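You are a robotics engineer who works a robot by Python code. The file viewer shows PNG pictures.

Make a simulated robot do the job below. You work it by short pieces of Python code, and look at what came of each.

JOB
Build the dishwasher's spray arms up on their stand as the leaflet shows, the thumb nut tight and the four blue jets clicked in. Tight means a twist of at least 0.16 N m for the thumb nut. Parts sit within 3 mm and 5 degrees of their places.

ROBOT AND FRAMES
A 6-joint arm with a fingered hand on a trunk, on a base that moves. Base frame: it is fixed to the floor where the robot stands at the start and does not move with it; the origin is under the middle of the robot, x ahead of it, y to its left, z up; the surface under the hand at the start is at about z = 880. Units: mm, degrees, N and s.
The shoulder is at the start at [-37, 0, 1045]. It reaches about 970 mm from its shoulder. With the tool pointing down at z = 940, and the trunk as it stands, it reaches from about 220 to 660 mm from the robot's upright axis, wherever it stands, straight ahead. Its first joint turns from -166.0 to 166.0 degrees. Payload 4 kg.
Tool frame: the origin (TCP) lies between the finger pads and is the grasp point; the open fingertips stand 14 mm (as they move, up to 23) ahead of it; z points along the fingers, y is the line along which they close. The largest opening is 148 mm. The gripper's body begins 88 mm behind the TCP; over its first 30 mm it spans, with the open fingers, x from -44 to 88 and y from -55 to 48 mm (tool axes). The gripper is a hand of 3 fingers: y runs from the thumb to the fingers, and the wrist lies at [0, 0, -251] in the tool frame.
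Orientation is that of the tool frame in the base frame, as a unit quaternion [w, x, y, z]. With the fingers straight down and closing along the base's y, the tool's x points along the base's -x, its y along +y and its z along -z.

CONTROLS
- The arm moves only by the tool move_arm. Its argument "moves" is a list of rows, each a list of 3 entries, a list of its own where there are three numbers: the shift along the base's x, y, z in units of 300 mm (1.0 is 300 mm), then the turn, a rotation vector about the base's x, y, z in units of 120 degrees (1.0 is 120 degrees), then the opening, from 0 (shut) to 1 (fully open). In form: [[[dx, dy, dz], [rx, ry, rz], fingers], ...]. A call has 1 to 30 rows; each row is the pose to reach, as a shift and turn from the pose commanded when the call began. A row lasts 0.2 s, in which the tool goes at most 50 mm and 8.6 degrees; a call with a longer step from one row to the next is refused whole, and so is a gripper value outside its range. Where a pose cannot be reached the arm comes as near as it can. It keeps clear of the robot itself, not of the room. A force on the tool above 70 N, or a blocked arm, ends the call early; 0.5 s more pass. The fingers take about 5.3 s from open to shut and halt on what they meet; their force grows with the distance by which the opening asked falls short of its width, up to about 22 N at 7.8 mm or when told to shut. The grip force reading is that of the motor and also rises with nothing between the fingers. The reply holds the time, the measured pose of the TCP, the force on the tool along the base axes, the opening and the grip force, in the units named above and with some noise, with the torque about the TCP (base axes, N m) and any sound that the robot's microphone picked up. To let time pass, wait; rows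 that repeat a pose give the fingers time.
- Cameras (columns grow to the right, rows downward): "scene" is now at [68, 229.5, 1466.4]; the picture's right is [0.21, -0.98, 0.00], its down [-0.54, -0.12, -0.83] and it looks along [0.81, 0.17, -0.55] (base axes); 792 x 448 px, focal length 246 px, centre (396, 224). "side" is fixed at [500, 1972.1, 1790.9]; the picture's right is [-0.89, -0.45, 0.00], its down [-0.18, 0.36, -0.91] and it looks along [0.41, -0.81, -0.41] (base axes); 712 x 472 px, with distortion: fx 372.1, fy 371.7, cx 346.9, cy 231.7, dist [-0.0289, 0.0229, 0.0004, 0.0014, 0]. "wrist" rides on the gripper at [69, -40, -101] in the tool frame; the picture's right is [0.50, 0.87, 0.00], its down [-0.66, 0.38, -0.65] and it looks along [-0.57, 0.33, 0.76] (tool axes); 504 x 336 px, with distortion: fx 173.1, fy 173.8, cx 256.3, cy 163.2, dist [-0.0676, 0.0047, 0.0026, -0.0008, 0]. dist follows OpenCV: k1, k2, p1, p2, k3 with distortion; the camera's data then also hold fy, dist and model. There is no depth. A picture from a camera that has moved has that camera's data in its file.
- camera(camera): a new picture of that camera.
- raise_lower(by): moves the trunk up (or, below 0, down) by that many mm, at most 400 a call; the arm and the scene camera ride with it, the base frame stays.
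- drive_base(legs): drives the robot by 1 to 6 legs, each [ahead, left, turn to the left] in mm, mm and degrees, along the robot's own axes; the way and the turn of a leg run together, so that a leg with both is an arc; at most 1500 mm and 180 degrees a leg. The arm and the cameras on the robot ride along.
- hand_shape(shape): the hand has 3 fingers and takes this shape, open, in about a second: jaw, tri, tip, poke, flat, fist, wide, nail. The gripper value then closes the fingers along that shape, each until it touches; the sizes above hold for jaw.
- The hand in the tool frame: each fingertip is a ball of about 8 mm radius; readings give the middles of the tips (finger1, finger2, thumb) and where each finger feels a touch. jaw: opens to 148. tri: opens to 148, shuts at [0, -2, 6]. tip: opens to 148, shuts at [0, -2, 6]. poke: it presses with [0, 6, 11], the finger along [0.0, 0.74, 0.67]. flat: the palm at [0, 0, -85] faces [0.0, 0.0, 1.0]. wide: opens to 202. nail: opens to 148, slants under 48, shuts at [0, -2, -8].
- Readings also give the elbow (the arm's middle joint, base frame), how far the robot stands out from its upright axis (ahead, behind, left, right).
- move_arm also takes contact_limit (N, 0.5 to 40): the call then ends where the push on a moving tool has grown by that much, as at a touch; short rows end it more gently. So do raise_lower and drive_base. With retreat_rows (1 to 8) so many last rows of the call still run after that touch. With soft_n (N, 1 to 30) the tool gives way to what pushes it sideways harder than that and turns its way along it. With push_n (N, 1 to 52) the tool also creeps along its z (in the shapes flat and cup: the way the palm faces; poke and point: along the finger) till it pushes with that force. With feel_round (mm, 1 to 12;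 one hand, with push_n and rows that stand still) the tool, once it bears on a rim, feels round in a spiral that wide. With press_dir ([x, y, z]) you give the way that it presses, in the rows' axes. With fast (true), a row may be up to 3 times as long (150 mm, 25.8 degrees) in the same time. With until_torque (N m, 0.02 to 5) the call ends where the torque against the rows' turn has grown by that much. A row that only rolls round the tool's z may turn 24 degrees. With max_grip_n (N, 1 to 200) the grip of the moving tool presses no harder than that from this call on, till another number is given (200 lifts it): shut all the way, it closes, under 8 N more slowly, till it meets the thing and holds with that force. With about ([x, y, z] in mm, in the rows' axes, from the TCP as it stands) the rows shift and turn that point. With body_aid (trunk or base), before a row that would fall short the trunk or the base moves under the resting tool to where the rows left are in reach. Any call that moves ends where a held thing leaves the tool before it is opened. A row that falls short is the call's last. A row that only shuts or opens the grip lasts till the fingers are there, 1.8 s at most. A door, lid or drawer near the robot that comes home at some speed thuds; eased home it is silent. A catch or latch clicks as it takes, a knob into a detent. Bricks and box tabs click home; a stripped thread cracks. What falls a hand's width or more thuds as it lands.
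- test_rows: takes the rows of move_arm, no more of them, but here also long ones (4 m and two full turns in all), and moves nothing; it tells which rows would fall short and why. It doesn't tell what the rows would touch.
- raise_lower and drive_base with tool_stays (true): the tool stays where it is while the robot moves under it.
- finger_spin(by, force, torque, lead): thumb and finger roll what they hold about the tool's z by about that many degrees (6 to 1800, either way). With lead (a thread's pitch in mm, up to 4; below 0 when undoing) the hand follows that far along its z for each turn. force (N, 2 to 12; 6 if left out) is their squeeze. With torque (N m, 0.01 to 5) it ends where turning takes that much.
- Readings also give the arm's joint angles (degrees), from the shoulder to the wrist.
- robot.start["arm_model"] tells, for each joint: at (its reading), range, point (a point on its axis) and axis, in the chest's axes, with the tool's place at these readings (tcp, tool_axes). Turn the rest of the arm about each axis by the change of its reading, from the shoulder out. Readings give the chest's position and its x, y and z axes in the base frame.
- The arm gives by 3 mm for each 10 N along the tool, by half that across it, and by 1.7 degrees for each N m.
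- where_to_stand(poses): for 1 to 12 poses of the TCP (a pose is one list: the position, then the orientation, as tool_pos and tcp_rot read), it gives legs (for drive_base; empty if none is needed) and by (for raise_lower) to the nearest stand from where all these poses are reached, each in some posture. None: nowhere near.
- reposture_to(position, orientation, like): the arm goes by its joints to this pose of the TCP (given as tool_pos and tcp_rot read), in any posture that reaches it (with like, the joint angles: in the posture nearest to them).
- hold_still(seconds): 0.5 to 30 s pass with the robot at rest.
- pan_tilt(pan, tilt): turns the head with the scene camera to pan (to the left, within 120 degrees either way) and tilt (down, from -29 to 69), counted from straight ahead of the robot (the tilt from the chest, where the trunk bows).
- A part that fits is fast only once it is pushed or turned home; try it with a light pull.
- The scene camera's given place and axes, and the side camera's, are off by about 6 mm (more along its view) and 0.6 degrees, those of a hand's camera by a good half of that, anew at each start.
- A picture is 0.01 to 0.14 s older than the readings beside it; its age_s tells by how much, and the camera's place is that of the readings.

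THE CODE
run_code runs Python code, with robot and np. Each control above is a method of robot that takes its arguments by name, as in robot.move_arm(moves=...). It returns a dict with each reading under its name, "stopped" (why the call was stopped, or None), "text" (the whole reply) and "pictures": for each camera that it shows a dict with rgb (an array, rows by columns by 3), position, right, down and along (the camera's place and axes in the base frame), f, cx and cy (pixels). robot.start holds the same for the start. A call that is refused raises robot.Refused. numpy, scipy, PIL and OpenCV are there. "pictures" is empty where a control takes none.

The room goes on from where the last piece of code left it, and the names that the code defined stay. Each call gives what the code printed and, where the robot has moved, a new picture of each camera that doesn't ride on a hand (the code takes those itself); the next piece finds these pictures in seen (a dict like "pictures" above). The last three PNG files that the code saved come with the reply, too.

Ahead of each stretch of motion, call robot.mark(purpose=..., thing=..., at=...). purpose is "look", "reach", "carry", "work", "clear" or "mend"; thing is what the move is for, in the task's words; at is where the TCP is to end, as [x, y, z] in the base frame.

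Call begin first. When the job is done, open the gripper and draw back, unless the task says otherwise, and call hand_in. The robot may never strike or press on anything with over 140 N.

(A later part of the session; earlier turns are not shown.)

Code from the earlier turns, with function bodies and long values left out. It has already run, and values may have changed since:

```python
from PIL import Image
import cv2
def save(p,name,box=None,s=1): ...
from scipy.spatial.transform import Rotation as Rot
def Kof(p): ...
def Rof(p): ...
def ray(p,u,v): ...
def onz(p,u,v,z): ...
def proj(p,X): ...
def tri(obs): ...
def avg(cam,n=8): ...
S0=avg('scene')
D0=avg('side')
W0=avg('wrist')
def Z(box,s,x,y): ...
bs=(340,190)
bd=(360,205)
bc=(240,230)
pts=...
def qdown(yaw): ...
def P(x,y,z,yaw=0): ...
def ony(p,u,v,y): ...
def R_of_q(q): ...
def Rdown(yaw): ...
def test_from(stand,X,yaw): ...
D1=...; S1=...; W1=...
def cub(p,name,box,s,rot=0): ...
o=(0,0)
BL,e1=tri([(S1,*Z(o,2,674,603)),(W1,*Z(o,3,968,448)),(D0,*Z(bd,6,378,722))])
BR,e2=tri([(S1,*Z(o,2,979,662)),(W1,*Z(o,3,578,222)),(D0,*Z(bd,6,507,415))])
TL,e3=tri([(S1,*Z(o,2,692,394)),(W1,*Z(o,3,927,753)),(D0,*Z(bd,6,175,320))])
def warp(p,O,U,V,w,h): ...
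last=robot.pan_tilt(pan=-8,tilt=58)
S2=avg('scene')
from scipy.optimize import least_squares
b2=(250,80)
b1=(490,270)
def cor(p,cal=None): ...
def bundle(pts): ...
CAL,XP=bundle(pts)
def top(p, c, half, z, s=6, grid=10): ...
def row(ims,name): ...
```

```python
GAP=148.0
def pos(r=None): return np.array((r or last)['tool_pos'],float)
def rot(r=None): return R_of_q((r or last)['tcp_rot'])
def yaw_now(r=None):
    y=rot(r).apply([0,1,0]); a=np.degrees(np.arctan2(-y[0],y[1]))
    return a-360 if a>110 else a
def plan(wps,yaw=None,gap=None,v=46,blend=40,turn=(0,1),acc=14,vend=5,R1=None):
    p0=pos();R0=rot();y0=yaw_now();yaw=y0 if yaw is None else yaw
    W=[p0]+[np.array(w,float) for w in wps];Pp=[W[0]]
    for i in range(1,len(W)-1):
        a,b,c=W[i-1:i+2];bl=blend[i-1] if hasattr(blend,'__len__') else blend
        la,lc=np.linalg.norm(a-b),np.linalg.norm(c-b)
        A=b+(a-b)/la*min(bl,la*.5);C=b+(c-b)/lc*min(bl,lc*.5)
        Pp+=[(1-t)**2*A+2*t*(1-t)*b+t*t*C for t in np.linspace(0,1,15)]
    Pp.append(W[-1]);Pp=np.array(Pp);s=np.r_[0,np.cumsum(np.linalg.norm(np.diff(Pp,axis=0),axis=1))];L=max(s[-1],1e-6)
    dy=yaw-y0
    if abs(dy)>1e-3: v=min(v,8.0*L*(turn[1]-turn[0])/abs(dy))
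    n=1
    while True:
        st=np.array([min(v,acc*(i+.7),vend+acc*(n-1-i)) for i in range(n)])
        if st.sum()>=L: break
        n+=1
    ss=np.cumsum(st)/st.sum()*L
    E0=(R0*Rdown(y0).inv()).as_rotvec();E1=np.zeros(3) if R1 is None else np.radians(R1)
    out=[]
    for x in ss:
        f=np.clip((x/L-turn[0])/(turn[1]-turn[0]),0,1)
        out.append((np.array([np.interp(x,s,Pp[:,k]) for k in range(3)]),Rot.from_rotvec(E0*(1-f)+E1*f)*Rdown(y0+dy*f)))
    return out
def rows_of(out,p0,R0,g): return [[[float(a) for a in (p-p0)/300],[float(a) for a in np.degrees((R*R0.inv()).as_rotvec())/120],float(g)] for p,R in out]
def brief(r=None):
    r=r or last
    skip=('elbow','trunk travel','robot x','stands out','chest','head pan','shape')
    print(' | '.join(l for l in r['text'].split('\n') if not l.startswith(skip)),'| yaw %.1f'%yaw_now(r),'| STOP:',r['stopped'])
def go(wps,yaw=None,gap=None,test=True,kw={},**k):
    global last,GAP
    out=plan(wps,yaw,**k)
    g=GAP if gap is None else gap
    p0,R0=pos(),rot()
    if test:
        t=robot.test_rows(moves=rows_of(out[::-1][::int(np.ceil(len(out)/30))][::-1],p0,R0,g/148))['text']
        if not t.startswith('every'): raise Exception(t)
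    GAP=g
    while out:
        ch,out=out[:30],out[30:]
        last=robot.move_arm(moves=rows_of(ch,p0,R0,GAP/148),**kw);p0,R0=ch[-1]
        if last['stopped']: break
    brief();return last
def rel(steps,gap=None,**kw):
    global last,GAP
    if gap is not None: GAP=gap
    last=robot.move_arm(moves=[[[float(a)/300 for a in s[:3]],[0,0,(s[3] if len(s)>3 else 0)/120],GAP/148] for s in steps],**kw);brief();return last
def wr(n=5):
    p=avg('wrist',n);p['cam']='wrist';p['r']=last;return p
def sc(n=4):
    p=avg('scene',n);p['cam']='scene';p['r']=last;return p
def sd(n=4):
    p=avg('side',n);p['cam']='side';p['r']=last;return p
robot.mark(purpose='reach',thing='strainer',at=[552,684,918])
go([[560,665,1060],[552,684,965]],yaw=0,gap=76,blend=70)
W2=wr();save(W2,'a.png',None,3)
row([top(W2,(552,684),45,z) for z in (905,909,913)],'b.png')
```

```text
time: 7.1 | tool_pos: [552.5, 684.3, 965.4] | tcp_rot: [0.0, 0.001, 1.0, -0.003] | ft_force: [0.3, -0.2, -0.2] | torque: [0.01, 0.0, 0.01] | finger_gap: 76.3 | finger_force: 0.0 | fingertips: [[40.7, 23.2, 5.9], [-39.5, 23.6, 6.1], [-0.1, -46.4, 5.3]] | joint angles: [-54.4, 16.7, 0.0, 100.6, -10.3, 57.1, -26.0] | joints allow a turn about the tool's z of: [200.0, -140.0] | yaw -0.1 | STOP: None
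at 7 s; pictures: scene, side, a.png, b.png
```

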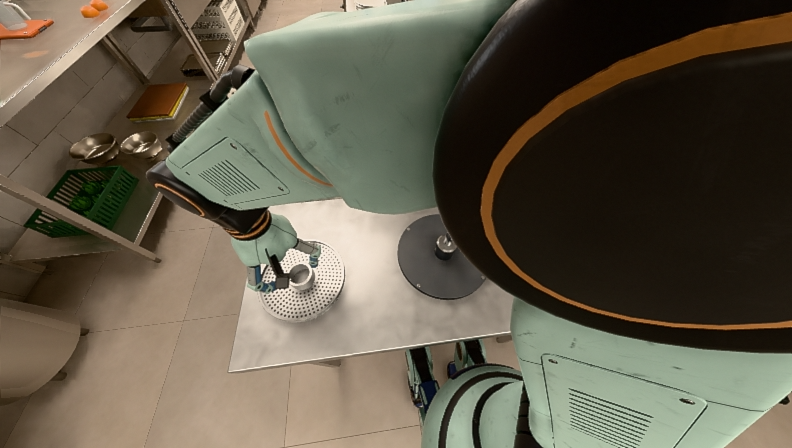

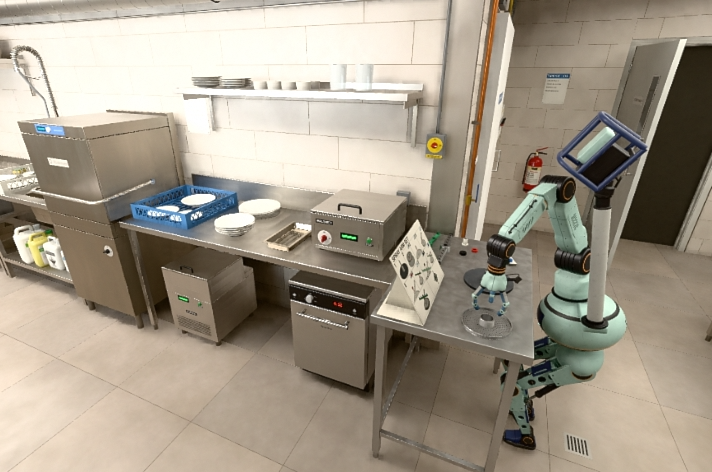

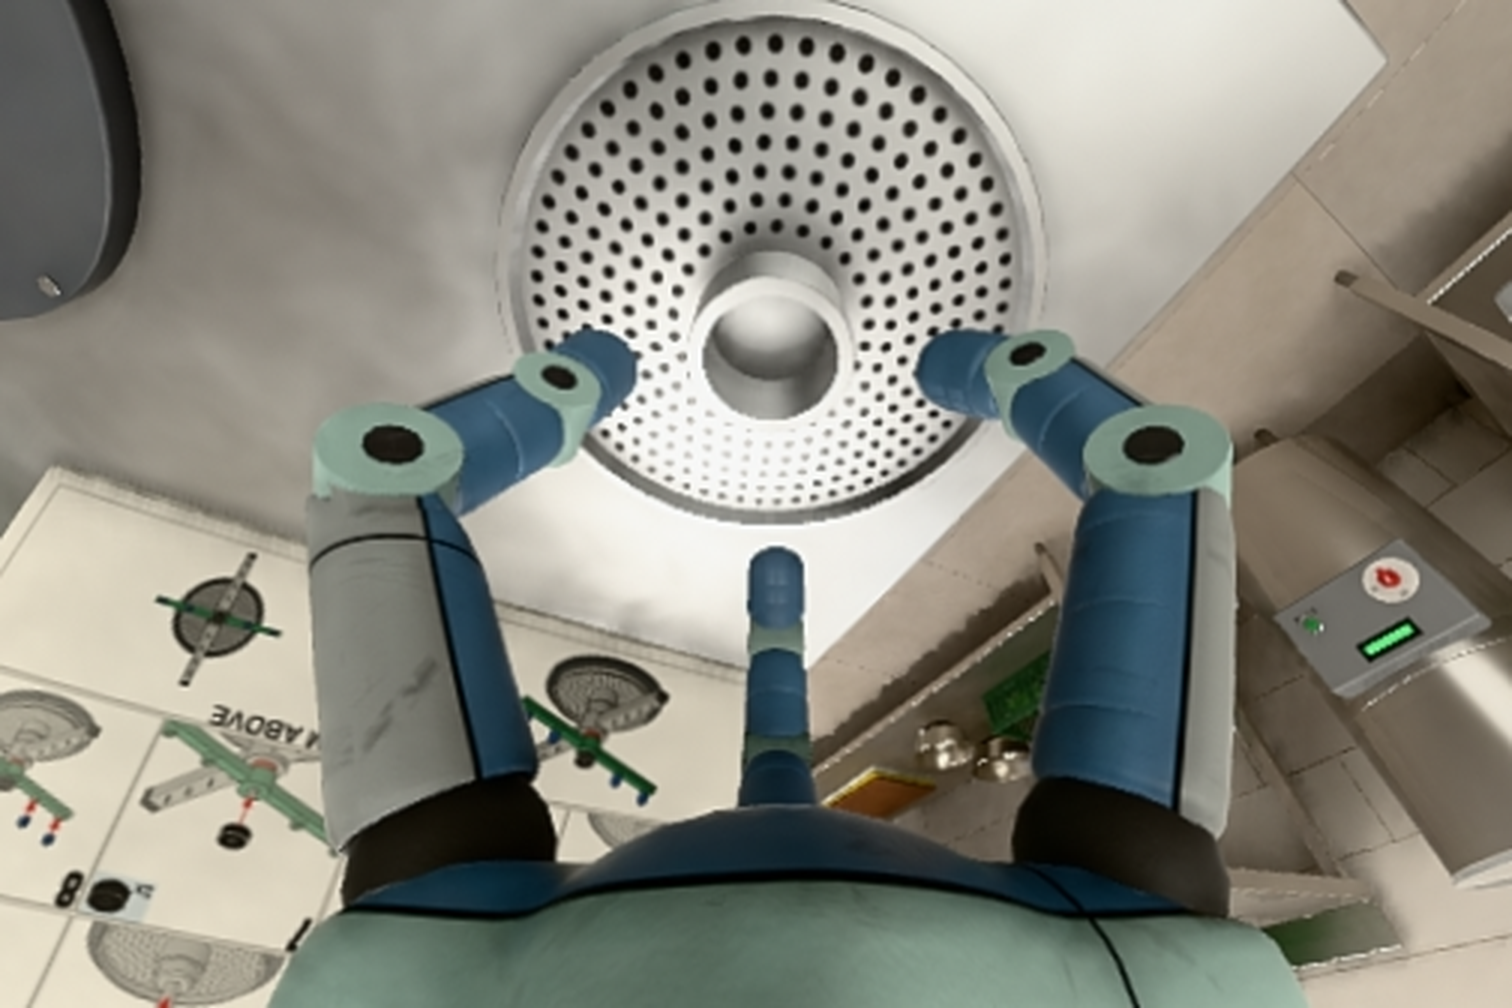

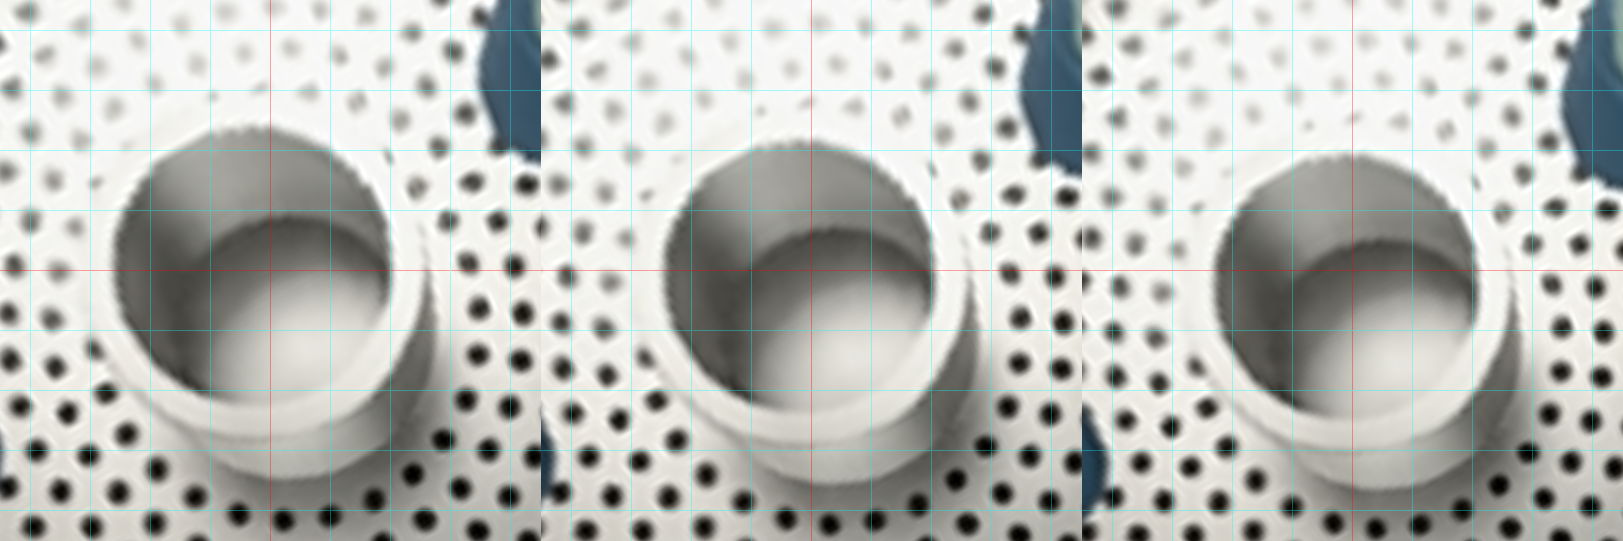

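```python
from scipy.ndimage import map_coordinates,gaussian_filter1d
def fitcirc(p,c,z,r0,pol,w=3,ang=(0,360),chan=None,fixr=False,it=3,ret=False):
    q=cor(p);im=np.asarray(p['rgb'],float);g=im.mean(2) if chan is None else im@np.array(chan,float)
    c=np.array(c[:2],float);r=r0
    angs=ang if hasattr(ang[0],'__len__') else [ang]
    th=np.radians(np.concatenate([np.arange(a,b,4.) for a,b in angs]));D=np.c_[np.cos(th),np.sin(th)]
    for k in range(it):
        rr=np.arange(r-w,r+w+.01,.1)
        XY=c+D[:,None,:]*rr[None,:,None]
        uv=proj(q,np.c_[XY.reshape(-1,2),np.full(len(th)*len(rr),z)])
        v=map_coordinates(g,[uv[:,1],uv[:,0]],order=3,mode='nearest').reshape(len(th),-1)
        d=gaussian_filter1d(v,3,axis=1,order=1);d=np.abs(d) if pol==0 else d*pol
        i=d.argmax(1);m=d.max(1);ok=(m>0.2*np.percentile(m,80))&(i>1)&(i<len(rr)-2)
        E=(c+D*rr[i][:,None])[ok]
        s=least_squares(lambda x:np.linalg.norm(E-x[:2],axis=1)-(r0 if fixr else x[2]),[*c,r],loss='cauchy',f_scale=.3)
        c=s.x[:2];r=r0 if fixr else s.x[2];w=max(w*.6,1.2)
    out=np.array([*c,z,r,np.median(np.abs(s.fun)),ok.mean()])
    return (out,proj(q,np.c_[E,np.full(len(E),z)])) if ret else out
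def ob(p,X): return (p,*proj(cor(p),X[:3])[0])
f2=fitcirc(W2,(551,685.7),909,22.5,1);f1=fitcirc(W1,(551,683),909,22.5,1);f3=fitcirc(S1,(552,685),909,22.5,1);f4=fitcirc(S2,(553,685),909,22.5,1)
print(f1,f2,f3,f4)
pts['sieve']=pts['sieve'][:3]+[ob(W1,f1),ob(W2,f2),ob(S1,f3),ob(S2,f4)]
pts['tFL']+=[(W2,*Z(o,3,1388,59))];pts['sc4']+=[(W2,*Z(o,3,48,287))];pts['BR']+=[(W2,*Z(o,3,50,468))]
CAL,XP=bundle(pts);print(CAL)
for k in ['sieve','tip','boss','tFL','sc4']: print(k,XP[k],[np.round(proj(cor(p),XP[k])[0]-[u,v],1) for p,u,v in pts[k]])
for z in (905,909,913): print(fitcirc(W2,(551,685.7),z,22.5,1),fitcirc(W1,(551,683),z,22.5,1))
```

```text
[550.78 683.84 909.    22.56   0.2    1.  ] [551.01 685.97 909.    22.63   0.1    0.82] [552.34 686.08 909.    22.21   0.2    0.9 ] [554.13 685.84 909.    22.11   0.2    0.98]
rms 0.32264810863388166
{'scene': array([-0.7 ,  0.05,  8.32,  0.27, -0.29, -0.28]), 'wrist': array([-0.45, -0.35,  0.22, -0.31, -0.11, -0.15]), 'side': array([1.35, 0.04, 1.6 , 0.09, 0.01, 0.13])}
sieve [550.22 685.28 911.06] [array([0.1, 0.1]), array([0.1, 0. ]), array([-1.1, -0.1]), array([1. , 0.3]), array([-0. ,  0.2]), array([0.2, 0.1]), array([0.1, 0.7])]
tip [ 589.58  358.18 1025.12] [array([-0.2,  1. ]), array([-0.1, -0. ]), array([ 0.5, -0.3]), array([-0. , -0.7]), array([ 0.2, -0.1])]
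boss [587.9  357.58 936.17] [array([0.1, 0.7]), array([ 0. , -0.2]), array([-0. ,  0.3]), array([ 0.3, -0.1]), array([-0.3,  0. ])]
tFL [375.8  801.95 881.59] [array([-1.9, -0.1]), array([-0.1, -0.2]), array([ 0.8, -0. ]), array([-0.1, -0.1]), array([-0.4, -0.1])]
sc4 [658.58 434.18 890.53] [array([0.6, 0.3]), array([0.3, 0.2]), array([0.4, 0.1]), array([-0.1, -0.4]), array([-0.1,  0. ])]
[552.65 686.72 905.    22.98   0.1    0.82] [550.25 686.06 905.    22.75   0.2    1.  ]
[550.9  685.73 909.    22.4    0.09   0.82] [550.9  683.95 909.    22.53   0.2    1.  ]
[549.16 684.72 913.    21.84   0.1    0.82] [551.54 681.85 913.    22.32   0.19   1.  ]
at 7 s; pictures: none, as the robot has not moved
```

```python
robot.mark(purpose='reach',thing='strainer',at=[551,685,908])
go([[551,685.3,908.5]],yaw=0,gap=66,v=25)
W3=wr()
rel([[0,0,0]],gap=0)
W4=wr();save(W4,'a.png',None,3)
for z in (904,906,908,910): print(fitcirc(W2,(551,685.7),z,22.5,1),fitcirc(W3,(551,685.7),z,22.5,1,w=5),fitcirc(W4,(551,685.7),z,22.5,1,w=5))
def tipcirc(r=None):
    T=np.array((r or last)['fingertips'],float)
    x=np.linalg.solve(np.c_[2*T[:,:2],np.ones(3)],(T[:,:2]**2).sum(1))
    c=np.array([x[0],x[1],T[:,2].mean()])
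    return c,np.sqrt(x[2]+x[0]**2+x[1]**2),pos(r)+rot(r).apply(c)
print(tipcirc())
```

```text
time: 8.4 | tool_pos: [551.3, 684.6, 909.4] | tcp_rot: [0.001, 0.002, 1.0, 0.001] | ft_force: [0.5, -0.6, 0.3] | torque: [0.01, -0.01, 0.01] | finger_gap: 65.4 | finger_force: 0.0 | fingertips: [[34.6, 21.6, 5.8], [-35.3, 19.6, 6.7], [-0.2, -40.8, 6.4]] | joint angles: [-53.5, 21.0, 0.0, 104.5, -11.1, 48.6, -25.2] | joints allow a turn about the tool's z of: [190.0, -140.0] | yaw -0.2 | STOP: None
time: 9.9 | tool_pos: [551.5, 686.2, 906.6] | tcp_rot: [0.001, 0.002, 1.0, 0.001] | ft_force: [0.6, 0.3, -0.4] | mean force: [0.19, -0.14, -0.07] | torque: [-0.04, -0.02, -0.01] | finger_gap: 50.0 | finger_force: 22.0 | fingertips: [[25.6, 15.4, 6.7], [-26.6, 15.9, 6.1], [0.4, -35.6, 6.1]] | touch: [[21.0, 13.3, 6.4], [-24.6, 13.5, 6.4], [1.4, -29.5, 5.2]] | joint angles: [-53.5, 21.0, 0.0, 104.5, -11.2, 48.6, -25.2] | joints allow a turn about the tool's z of: [190.0, -140.0] | yaw -0.2 | STOP: None
[553.08 686.98 904.    23.12   0.1    0.82] [555.25 687.28 904.    23.38   0.11   0.87] [554.95 686.16 904.    23.54   0.1    0.87]
[552.21 686.47 906.    22.84   0.1    0.82] [553.84 686.49 906.    22.92   0.1    0.87] [553.54 685.37 906.    23.09   0.11   0.87]
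[551.34 685.98 908.    22.55   0.1    0.82] [552.43 685.71 908.    22.48   0.1    0.87] [552.14 684.59 908.    22.64   0.1    0.87]
[550.47 685.48 910.    22.27   0.11   0.82] [551.02 684.93 910.    22.03   0.1    0.87] [550.73 683.8  910.    22.19   0.1    0.87]
(array([-0.68, -3.34,  6.3 ]), np.float64(32.278600489427895), array([552.18, 682.87, 900.29]))
at 10 s; pictures: scene, side, a.png
```

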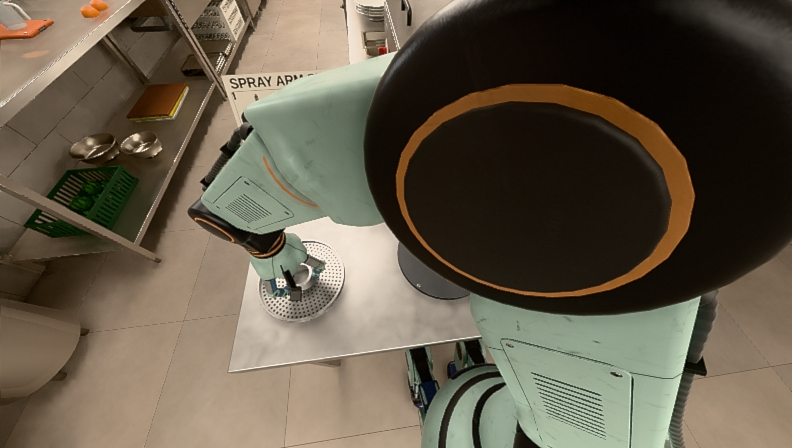

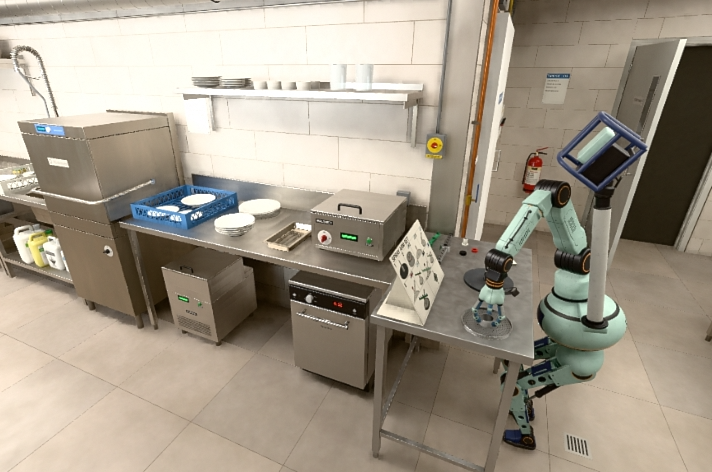

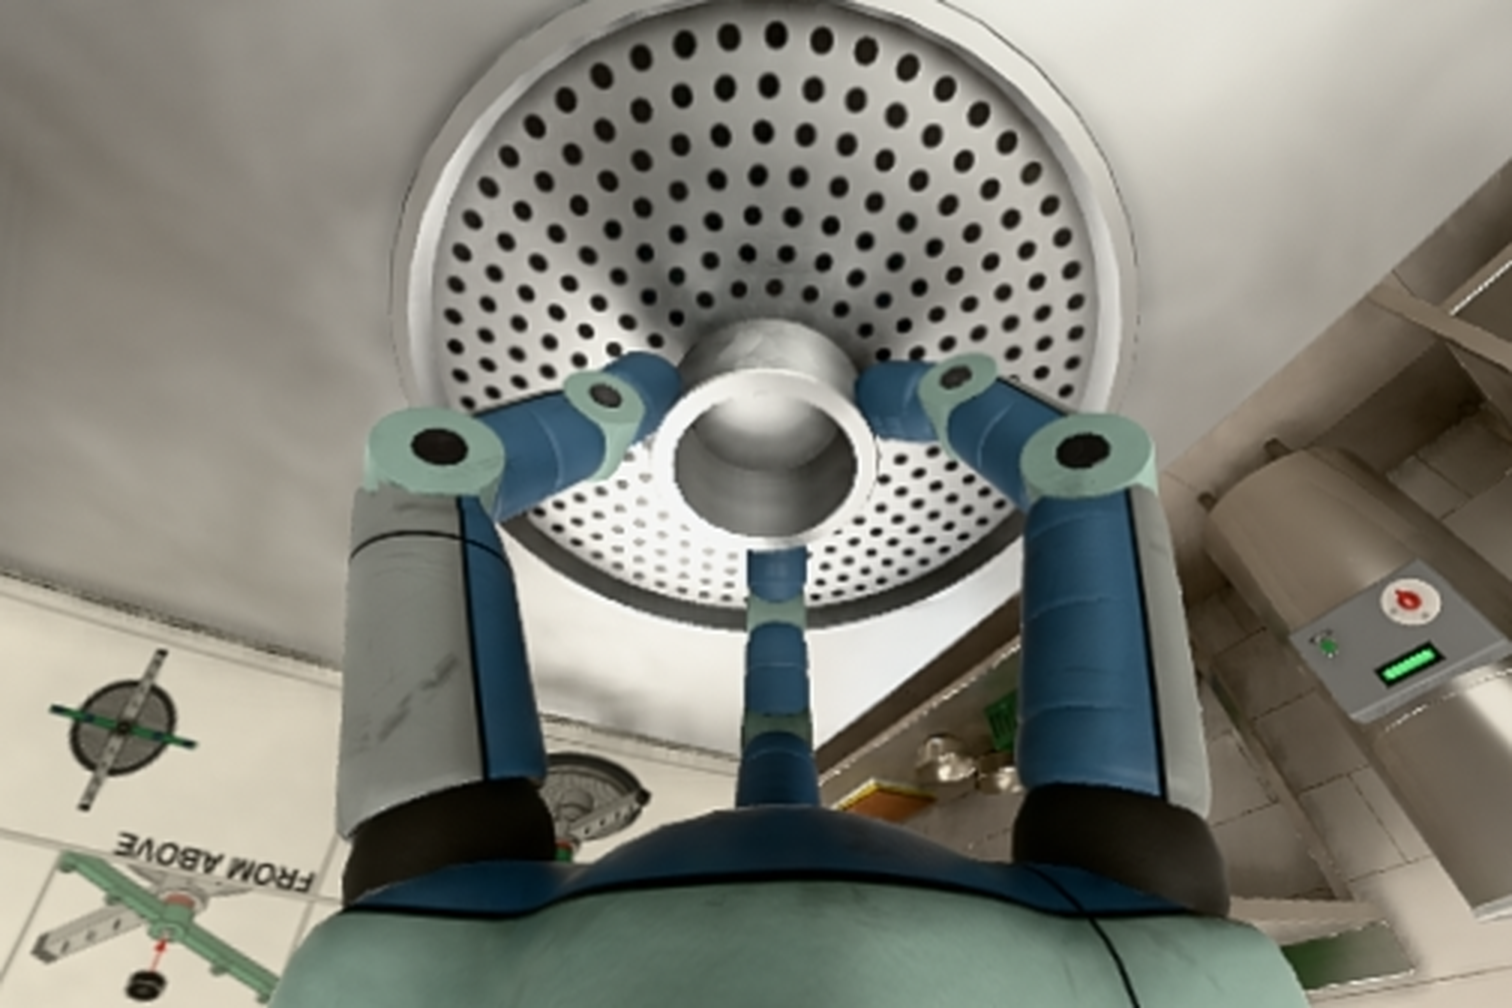

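```python
for p in (W2,W3,W4):
    r=p['r'];print(p['position'],pos(r),rot(r).inv().apply(p['position']-pos(r)),r['chest position'],r['robot x, y, heading'],r['elbow'])
    print(np.array2string(Rof(p)@rot(r).as_matrix(),precision=4))
for i in range(3):
    p=robot.camera(camera='wrist')['pictures']['wrist'];print(p['position'],np.array2string(p['along'],precision=4))
print(last.keys())
```

```text
[ 482.1  646.7 1067. ] [552.5 684.3 965.4] [  70.32  -38.35 -101.37] [242.2, 280.6, 1051.5] [305.7, 286.0, 4.4] [408.9, 410.8, 1371.1]
[[ 0.4983  0.867  -0.0026]
 [-0.6547  0.3743 -0.6567]
 [-0.5684  0.3289  0.7541]]
[ 481.7  647.1 1008.7] [551.3 684.6 909.4] [ 69.25 -37.58 -99.51] [242.1, 280.6, 1051.5] [305.7, 286.0, 4.4] [421.6, 432.7, 1359.4]
[[ 0.502   0.8649 -0.002 ]
 [-0.6545  0.3784 -0.6545]
 [-0.5653  0.3299  0.756 ]]
[ 481.4  645.7 1008.6] [551.5 686.2 906.6] [  69.73  -40.58 -102.22] [242.2, 280.6, 1051.5] [305.7, 286.0, 4.4] [421.3, 430.0, 1356.4]
[[ 0.5004  0.8658  0.0003]
 [-0.654   0.3782 -0.6552]
 [-0.5673  0.3277  0.7555]]
[ 481.4  645.7 1008.6] [ 0.5702  0.3269 -0.7537]
[ 481.4  645.7 1008.6] [ 0.5702  0.3269 -0.7537]
[ 481.4  645.7 1008.6] [ 0.5702  0.3269 -0.7537]
dict_keys(['stopped', 'text', 'time', 'tool_pos', 'tcp_rot', 'ft_force', 'mean force', 'torque', 'finger_gap', 'finger_force', 'shape', 'fingertips', 'touch', 'joint angles', 'elbow', "joints allow a turn about the tool's z of", 'trunk travel left (down, up)', 'robot x, y, heading', 'stands out', 'chest position', 'chest axes', 'head pan, tilt', 'pictures'])
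at 10 s; pictures: none, as the robot has not moved
```

```python
AM=robot.start['arm_model']
def FK(r):
    q=np.array(r['joint angles'])-AM['at'];p=np.array(AM['tcp'],float)
    u,s,vt=np.linalg.svd(np.array(AM['tool_axes']).T);R=u@vt
    for j in range(6,-1,-1):
        a=np.array(AM['axis'][j],float)
        if not a.any(): continue
        M=Rot.from_rotvec(a/np.linalg.norm(a)*np.radians(q[j])).as_matrix();c=np.array(AM['point'][j])
        p=c+M@(p-c);R=M@R
    u,s,vt=np.linalg.svd(np.array(r['chest axes']).T);A=u@vt
    return np.array(r['chest position'])+A@p,Rot.from_matrix(A@R)
W0['r']=robot.start
for p in (W0,W2,W3,W4):
    r=p['r'];x,R=FK(r)
    print(x,pos(r)-x,R.inv().apply(p['position']-x),np.degrees((R*Rdown(0).inv()).as_rotvec()),np.degrees((rot(r)*R.inv()).as_rotvec()))
    print('   ',np.degrees(Rot.from_matrix(Rof(p)@R.as_matrix()).as_rotvec()))
a=np.asarray(W3['rgb'],np.float32).mean(2);b_=np.asarray(W4['rgb'],np.float32).mean(2)
for (u,v) in [(42,242),(60,310),(470,200)]:
    print(cv2.calcOpticalFlowPyrLK(a.astype(np.uint8),b_.astype(np.uint8),np.array([[[u,v]]],np.float32),None,winSize=(31,31),maxLevel=0)[0]-[u,v])
```

```text
[ 389.51  196.23 1225.42] [ 0.49 -0.03  0.08] [  68.08  -39.37 -102.13] [-0.01 -0.05  0.07] [ 0.01 -0.07 -0.07]
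    [ 37.06  21.36 -57.41]
[551.78 684.66 965.57] [ 0.72 -0.36 -0.17] [  69.29  -38.49 -101.5 ] [-0.17 -0.15 -0.18] [-0.17  0.15  0.06]
    [ 37.01  21.3  -57.42]
[549.78 685.43 908.15] [ 1.52 -0.83  1.25] [  67.8   -38.21 -100.79] [ 0.18 -0.1  -0.17] [-0.07 -0.01 -0.06]
    [ 37.03  21.3  -57.29]
[550.19 685.27 908.09] [ 1.31  0.93 -1.49] [  68.43  -39.43 -100.81] [ 0.15 -0.16 -0.1 ] [-0.03  0.05 -0.13]
    [ 36.98  21.42 -57.42]
[[[-0.4   0.25]]]
[[[-0.46  0.43]]]
[[[0.23 0.37]]]
at 10 s; pictures: none, as the robot has not moved
```

```python
def pos(r=None):
    r=r or last; return 0.88*FK(r)[0]+0.12*np.array(r['tool_pos'])
def rot(r=None): return FK(r or last)[1]
MP=np.array([68.7,-39.6,-101.3]);MR=Rot.from_rotvec(np.radians([37.02,21.34,-57.39])).as_matrix()
def fixw(p):
    r=p['r'];R=rot(r);p.setdefault('pos_raw',p['position'])
    p['tcp']=0.8*pos(r)+0.2*(p['pos_raw']-R.apply(MP))
    p['position']=p['tcp']+R.apply(MP)
    p['right'],p['down'],p['along']=MR@R.as_matrix().T;return p
def wr(n=5):
    p=avg('wrist',n);p['cam']='wrist';p['r']=last;return fixw(p)
for p in (W0,W2,W3,W4): fixw(p)
def intool(p,X): return rot(p['r']).inv().apply(np.array(X[:3])-p['tcp'])
for z in (906,908,910): print(fitcirc(W2,(551,685.7),z,22.5,1),fitcirc(W3,(551,685.7),z,22.5,1,w=5),intool(W4,fitcirc(W4,(551,685.7),z,22.5,1,w=5)))
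robot.mark(purpose='carry',thing='strainer',at=[589,360,944])
go([[551,685,975],[570,545,1075],[588.5,359.5,1075],[588.5,359.5,1064]],yaw=0,blend=[45,80,10])
W5=wr();save(W5,'a.png',None,3)
print(tipcirc(),pos())
```

```text
[552.83 685.5  906.    22.82   0.1    0.82] [553.72 685.37 906.    23.04   0.1    0.87] [-3.14  0.2   1.86]
[551.96 685.   908.    22.53   0.1    0.82] [552.31 684.59 908.    22.59   0.11   0.87] [-1.74 -0.58 -0.15]
[551.09 684.5  910.    22.25   0.1    0.82] [550.9  683.81 910.    22.15   0.1    0.87] [-0.34 -1.36 -2.15]
time: 12.8 | tool_pos: [588.6, 357.8, 1063.4] | tcp_rot: [0.0, -0.003, 1.0, 0.004] | ft_force: [0.7, 0.3, -2.9] | torque: [0.03, 0.05, 0.01] | finger_gap: 50.0 | finger_force: 21.8 | fingertips: [[25.3, 14.9, 5.1], [-28.1, 15.8, 6.5], [0.4, -35.6, 6.1]] | touch: [[21.0, 12.7, 5.7], [-23.6, 12.5, 6.2], [0.9, -29.6, 6.3]] | joint angles: [-10.9, -16.8, 0.0, 120.8, -1.7, 65.8, -74.7] | joints allow a turn about the tool's z of: [240.0, -90.0] | yaw 0.3 | STOP: None
(array([-1.71, -3.17,  5.9 ]), np.float64(32.49884798459199), array([ 590.  ,  356.36, 1058.43])) [ 588.28  359.48 1064.35]
at 13 s; pictures: scene, side, a.png
```

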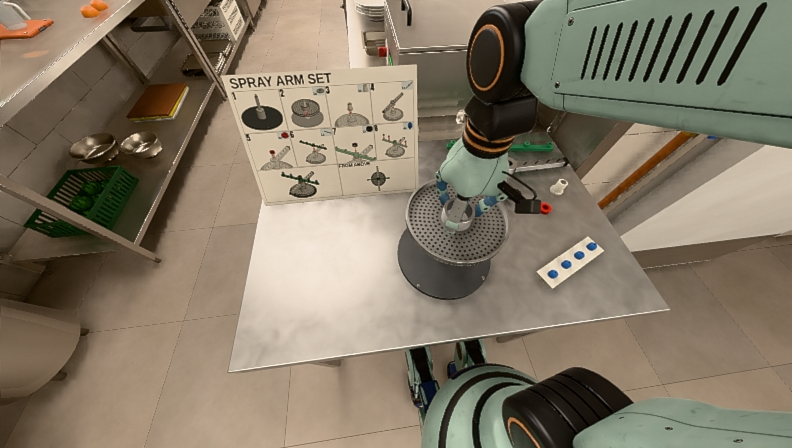

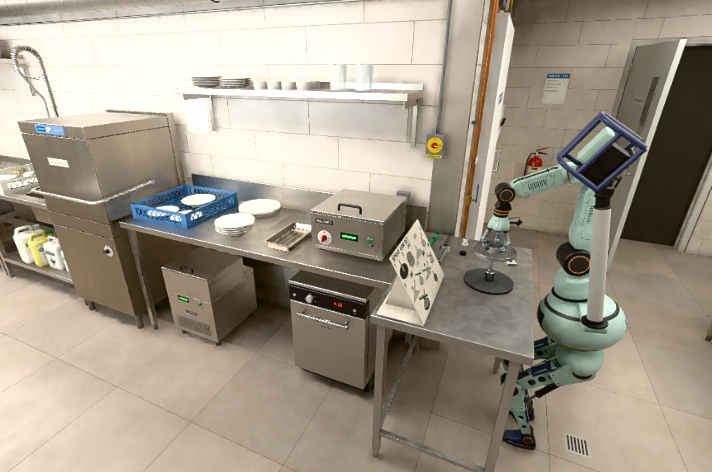

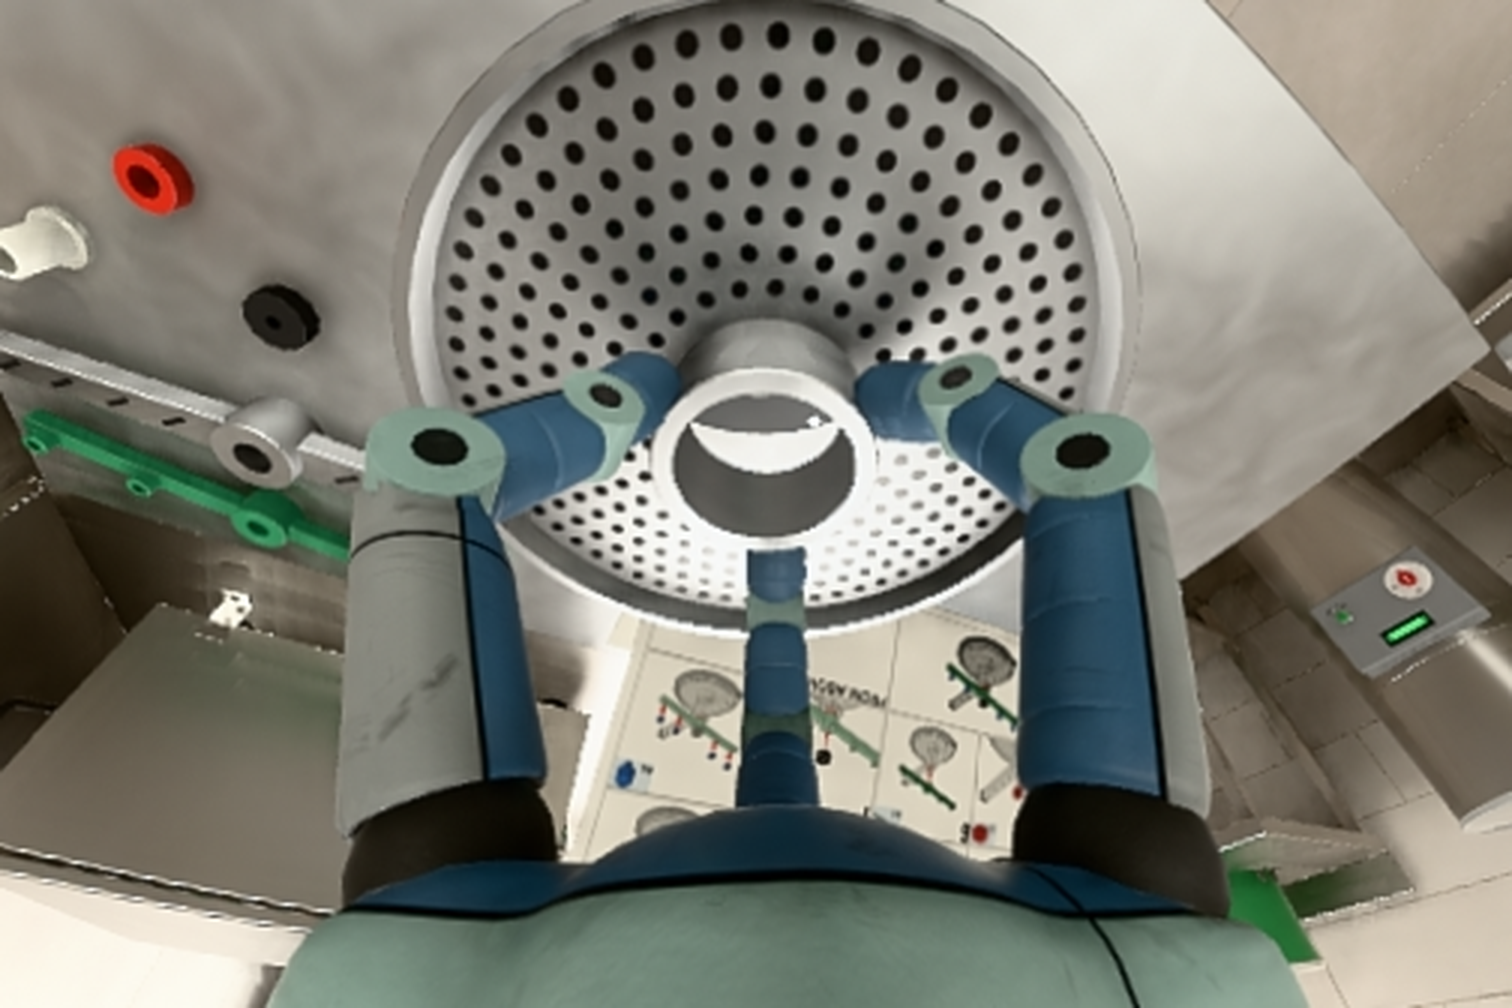

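```python
rel([[0,0,-10],[0,0,-26],[0,0,-38]])
W6=wr()
rel([[0,0,-12],[0,0,-32],[0,0,-46],[0,0,-52]])
W7=wr();S3=sc();D3=sd()
cub(W6,'a.png',(190,90,320,210),8);cub(W7,'b.png',(190,100,320,260),7);cub(S3,'c.png',(390,170,520,305),7)
```

```text
time: 13.9 | tool_pos: [587.8, 359.6, 1024.0] | tcp_rot: [0.0, -0.002, 1.0, 0.002] | ft_force: [-1.0, 0.4, -3.4] | torque: [0.02, 0.0, 0.01] | finger_gap: 50.0 | finger_force: 21.8 | fingertips: [[25.3, 14.9, 5.1], [-28.1, 15.8, 6.5], [0.4, -35.6, 6.1]] | touch: [[20.6, 12.8, 6.0], [-23.5, 13.1, 6.1], [1.1, -29.3, 6.2]] | joint angles: [-10.8, -14.6, 0.0, 125.4, -1.9, 58.9, -74.5] | joints allow a turn about the tool's z of: [240.0, -90.0] | yaw 0.3 | STOP: None
time: 15.0 | tool_pos: [589.5, 359.1, 974.3] | tcp_rot: [0.0, -0.002, 1.0, 0.002] | ft_force: [-0.1, -0.3, -2.3] | torque: [0.0, 0.01, 0.01] | finger_gap: 50.0 | finger_force: 22.3 | fingertips: [[25.3, 14.9, 5.1], [-28.1, 15.8, 6.5], [0.4, -35.6, 6.1]] | touch: [[20.6, 12.9, 6.2], [-24.1, 13.0, 5.3], [1.3, -30.3, 6.2]] | joint angles: [-10.4, -10.2, 0.0, 130.5, -2.1, 49.4, -74.5] | joints allow a turn about the tool's z of: [240.0, -90.0] | yaw 0.3 | STOP: None
at 15 s; pictures: scene, side, a.png, b.png, c.png
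```

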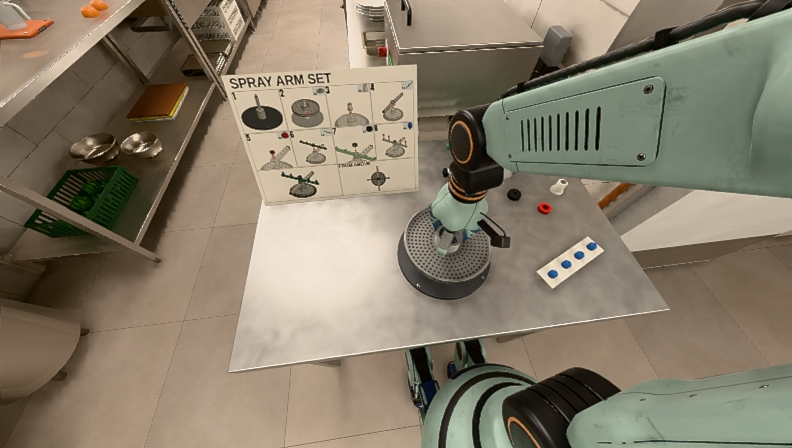

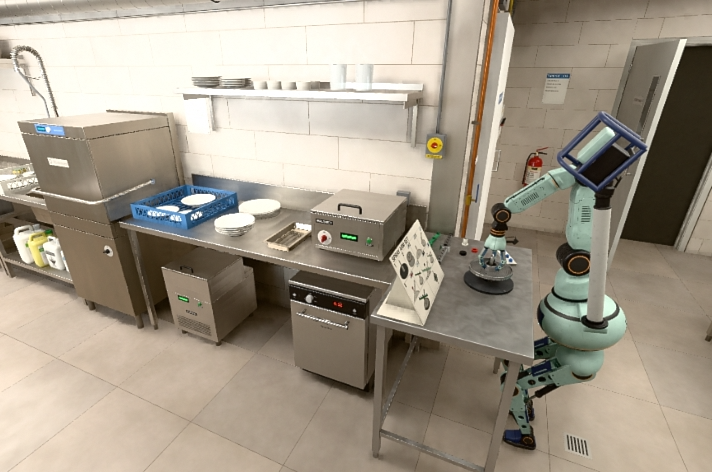

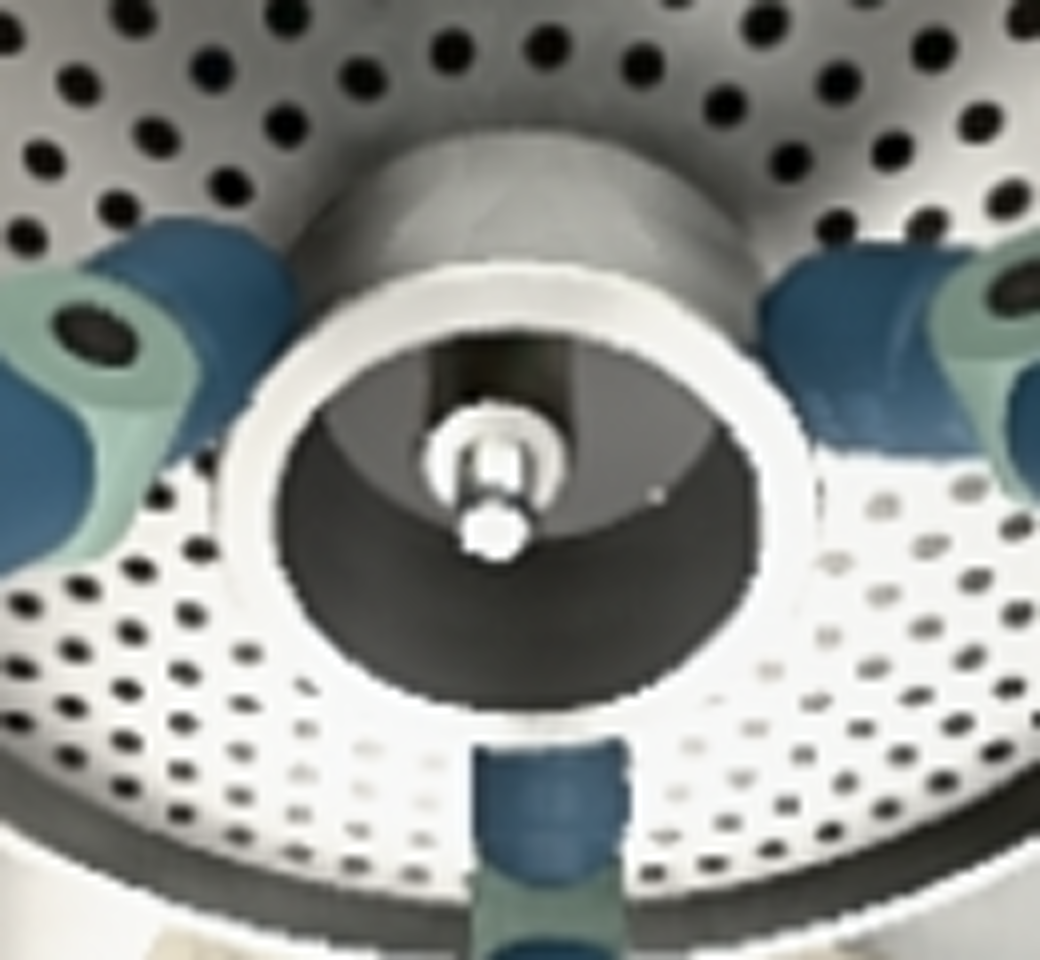

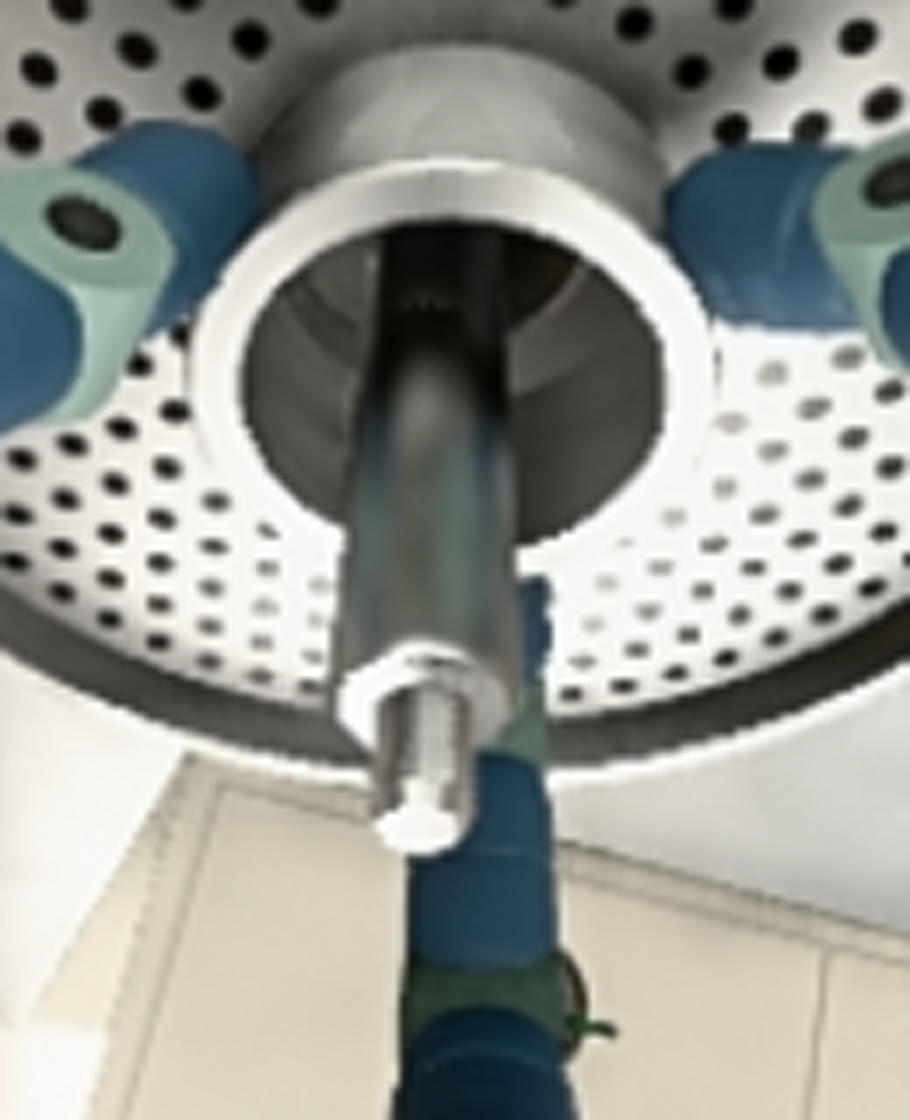

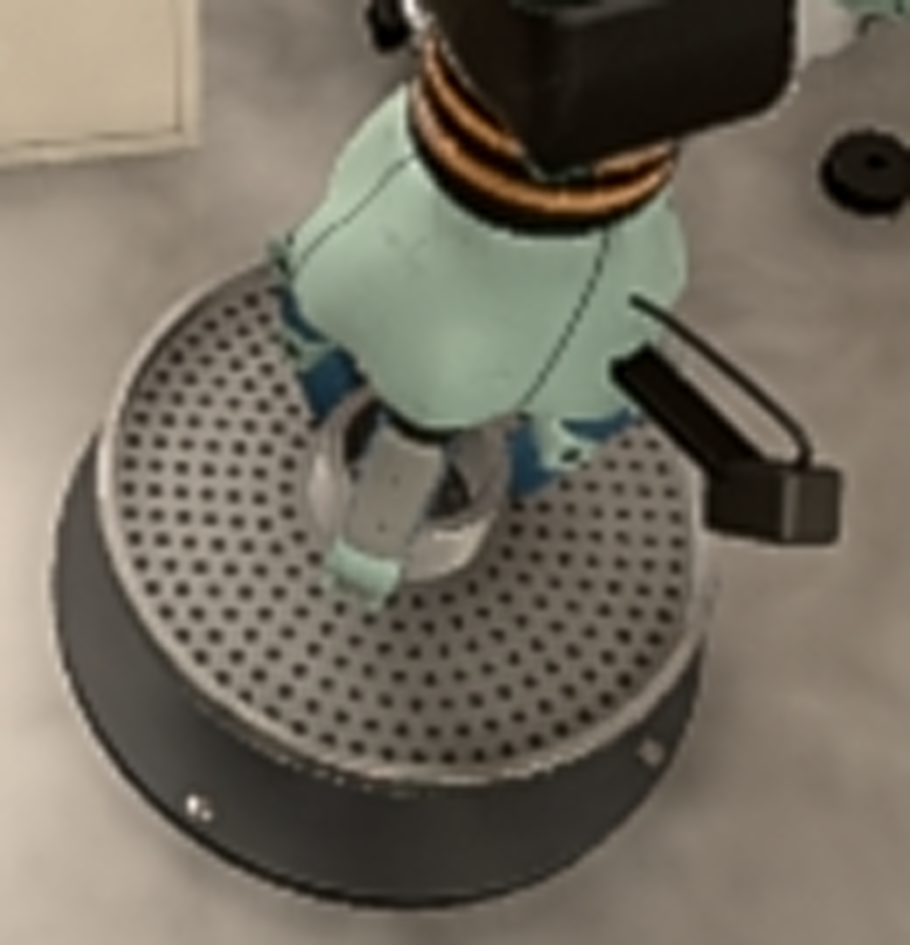

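```python
def tric(obs): return tri([(cor(p),u,v) for p,u,v in obs])
otip=[(W6,*Z((190,90),8,494,530)),(W7,*Z((190,100),7,421,829))]
osh=[(W6,*Z((190,90),8,495,463)),(W7,*Z((190,100),7,425,703))]
print(tric(otip),tric(osh))
pts['tip']=[q for q in pts['tip'] if q[0] is not W0]+otip
pts['red']+=[(W5,*Z(o,3,143,182))];pts['nut']+=[(W5,*Z(o,3,274,323))];pts['steel']+=[(W5,*Z(o,3,253,457))];pts['green']+=[(W5,*Z(o,3,258,527))]
pts['g3']+=[(W5,*Z(o,3,137,487))];pts['g4']+=[(W5,*Z(o,3,34,443))];pts['tFL']+=[(W5,*Z(o,3,1490,353))];pts['sc4']+=[(W5,*Z(o,3,814,421))]
CAL,XP=bundle(pts);print(CAL)
for k in XP: print(k,XP[k],[np.round(proj(cor(p),XP[k])[0]-[u,v],1).tolist() for p,u,v in pts[k]])
print(tric(otip),tric(osh))
print(W7['tcp'],tipcirc())
for dz in (-2,0,2): print(fitcirc(W7,(590,358.5),W7['tcp'][2]+dz,22.5,1,ang=(70,350)))
for z in (906,908,910): print(fitcirc(W2,(551,685.7),z,22.5,1),fitcirc(W3,(551,685.7),z,22.5,1,w=5))
def overlay(p,circs,box,s,gamma=1):
    a=np.asarray(p['rgb'])[box[1]:box[3],box[0]:box[2]]
    a=cv2.resize((255*(a/255.)**gamma).astype(np.uint8),None,fx=s,fy=s,interpolation=cv2.INTER_CUBIC)
    t=np.linspace(0,2*np.pi,48,endpoint=False)
    for x,y,z,r in circs:
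        for u,v in proj(cor(p),np.c_[x+r*np.cos(t),y+r*np.sin(t),z+0*t]): cv2.circle(a,(int(round((u-box[0]+.5)*s-.5)),int(round((v-box[1]+.5)*s-.5))),1,(255,0,255),-1)
    return a
T=tric(otip)[0];Sh=tric(osh)[0]
Image.fromarray(overlay(W7,[(*T,4),(*Sh,7.5),(*T[:2],936,21.5)],(190,100,320,240),8,.6)).save('a.png')
```

```text
(array([ 589.54,  356.21, 1026.14]), [array([-0.6, -0. ]), array([0.9, 0. ])]) (array([ 590.64,  356.83, 1013.8 ]), [array([-0.5, -0. ]), array([0.7, 0. ])])
rms 0.34171204191329957
{'scene': array([-0.32, -0.38,  7.61,  0.19, -0.35, -0.24]), 'wrist': array([ 0.54,  0.04, -0.89, -0.19,  0.12, -0.02]), 'side': array([1.62, 0.02, 1.85, 0.02, 0.02, 0.08])}
tip [ 589.91  357.03 1026.62] [[-0.1, 1.0], [0.0, -0.1], [0.2, -0.7], [0.4, -0.0], [-0.4, 0.3], [0.6, -0.2]]
boss [588.55 356.51 937.18] [[0.1, 0.8], [0.0, -0.2], [-0.1, 0.5], [0.3, -0.0], [-0.3, 0.0]]
nut [749.54 131.63 897.3 ] [[0.0, -0.1], [-0.0, -0.1], [-0.2, -0.1], [-0.3, 0.0], [-0.2, -0.2]]
red [701.5   62.23 891.75] [[0.2, -0.3], [-0.2, 0.1], [-0.2, -0.1], [-0.7, 0.1], [0.0, 0.0], [-0.3, -0.3]]
sieve [551.11 684.57 911.32] [[0.0, 0.2], [0.1, 0.2], [-1.0, 0.2], [1.1, 0.2], [-0.1, 0.2], [0.2, 0.1], [-0.0, 0.7]]
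jet1 [514.67 126.26 903.26] [[-0.1, -0.1], [0.1, 0.2], [-0.1, -0.0], [0.0, 0.0]]
steel [848.74 124.93 913.16] [[0.5, 0.2], [-1.1, -0.1], [0.2, 0.9], [0.2, 0.3], [-0.1, -0.0], [0.8, -0.2], [-0.4, 0.2]]
tFL [376.81 800.83 882.21] [[-1.9, -0.1], [-0.2, -0.2], [1.4, -0.3], [-0.1, -0.3], [-0.1, 0.1], [-0.2, -0.9]]
jet2 [535.1   86.47 903.07] [[-0.0, -0.1], [0.1, 0.1], [-0.0, -0.1], [0.0, -0.1]]
jet3 [555.2   46.5  903.26] [[-0.3, -0.1], [0.1, 0.1], [-0.3, -0.1], [-0.0, 0.0]]
jet4 [575.56   4.85 902.2 ] [[-0.0, 0.1], [0.1, 0.0], [0.0, -0.1]]
green [938.6  116.8  904.52] [[0.2, -0.0], [0.3, 0.3], [0.2, 0.1], [0.4, 0.1], [0.1, 0.7]]
bush [763.     0.92 917.69] [[0.0, 0.3], [0.5, 0.0], [-0.2, -0.1], [0.2, -0.3]]
g1 [960.8  262.3  902.93] [[-0.1, 0.1], [0.1, -0.1]]
g2 [946.16 195.87 909.69] [[-0.0, -0.2], [0.5, 0.0], [0.4, 0.0]]
g3 [933.81  35.4  906.81] [[-0.0, -0.1], [0.3, -0.0], [-0.1, -0.0], [0.7, -0.0]]
g4 [928.08 -35.62 905.94] [[-0.0, -0.1], [0.2, 0.1], [0.2, 0.1]]
BL [763.65 810.79 887.48] [[-0.2, -0.4], [-0.6, -0.8], [0.2, 0.1], [-0.1, -0.0]]
BR [785.72 393.23 887.16] [[-0.0, -0.1], [-0.1, 0.2], [-0.5, 0.4], [-0.5, 0.3], [-0.3, -0.2]]
TL [ 911.02  820.88 1146.61] [[-0.3, -0.2], [-0.2, -0.0], [0.2, 0.0], [0.0, 0.1]]
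sc1 [513.23 426.33 895.32] [[0.2, 0.1], [-0.0, -0.1], [0.2, 0.0]]
sc2 [519.49 280.53 896.4 ] [[0.2, 0.0], [-0.0, 0.1], [0.0, 0.1]]
sc3 [663.76 289.91 897.97] [[0.1, 0.1], [-0.5, 0.3], [-0.0, 0.2], [0.3, -0.1]]
sc4 [658.77 433.56 893.28] [[0.4, 0.1], [0.1, 0.1], [0.5, -0.3], [-0.2, -0.6], [-0.0, 0.0], [-0.1, -0.1]]
(array([ 589.16,  356.63, 1027.27]), [array([-0.4, -0. ]), array([0.6, 0. ])]) (array([ 590.34,  357.22, 1014.88]), [array([-0.3, -0. ]), array([0.4, 0. ])])
[588.49 359.59 974.23] (array([-1.71, -3.17,  5.9 ]), np.float64(32.49884798459199), array([590.24, 356.49, 968.19]))
[592.27 360.36 972.23  23.42   0.1    1.  ]
[590.86 359.57 974.23  22.97   0.1    1.  ]
[589.45 358.78 976.23  22.52   0.1    1.  ]
[553.22 685.88 906.    23.02   0.11   0.82] [554.24 686.1  906.    23.35   0.11   0.87]
[552.34 685.38 908.    22.73   0.1    0.82] [552.82 685.33 908.    22.9    0.11   0.87]
[551.45 684.89 910.    22.45   0.1    0.82] [551.4  684.56 910.    22.45   0.1    0.87]
at 15 s; pictures: a.png
```

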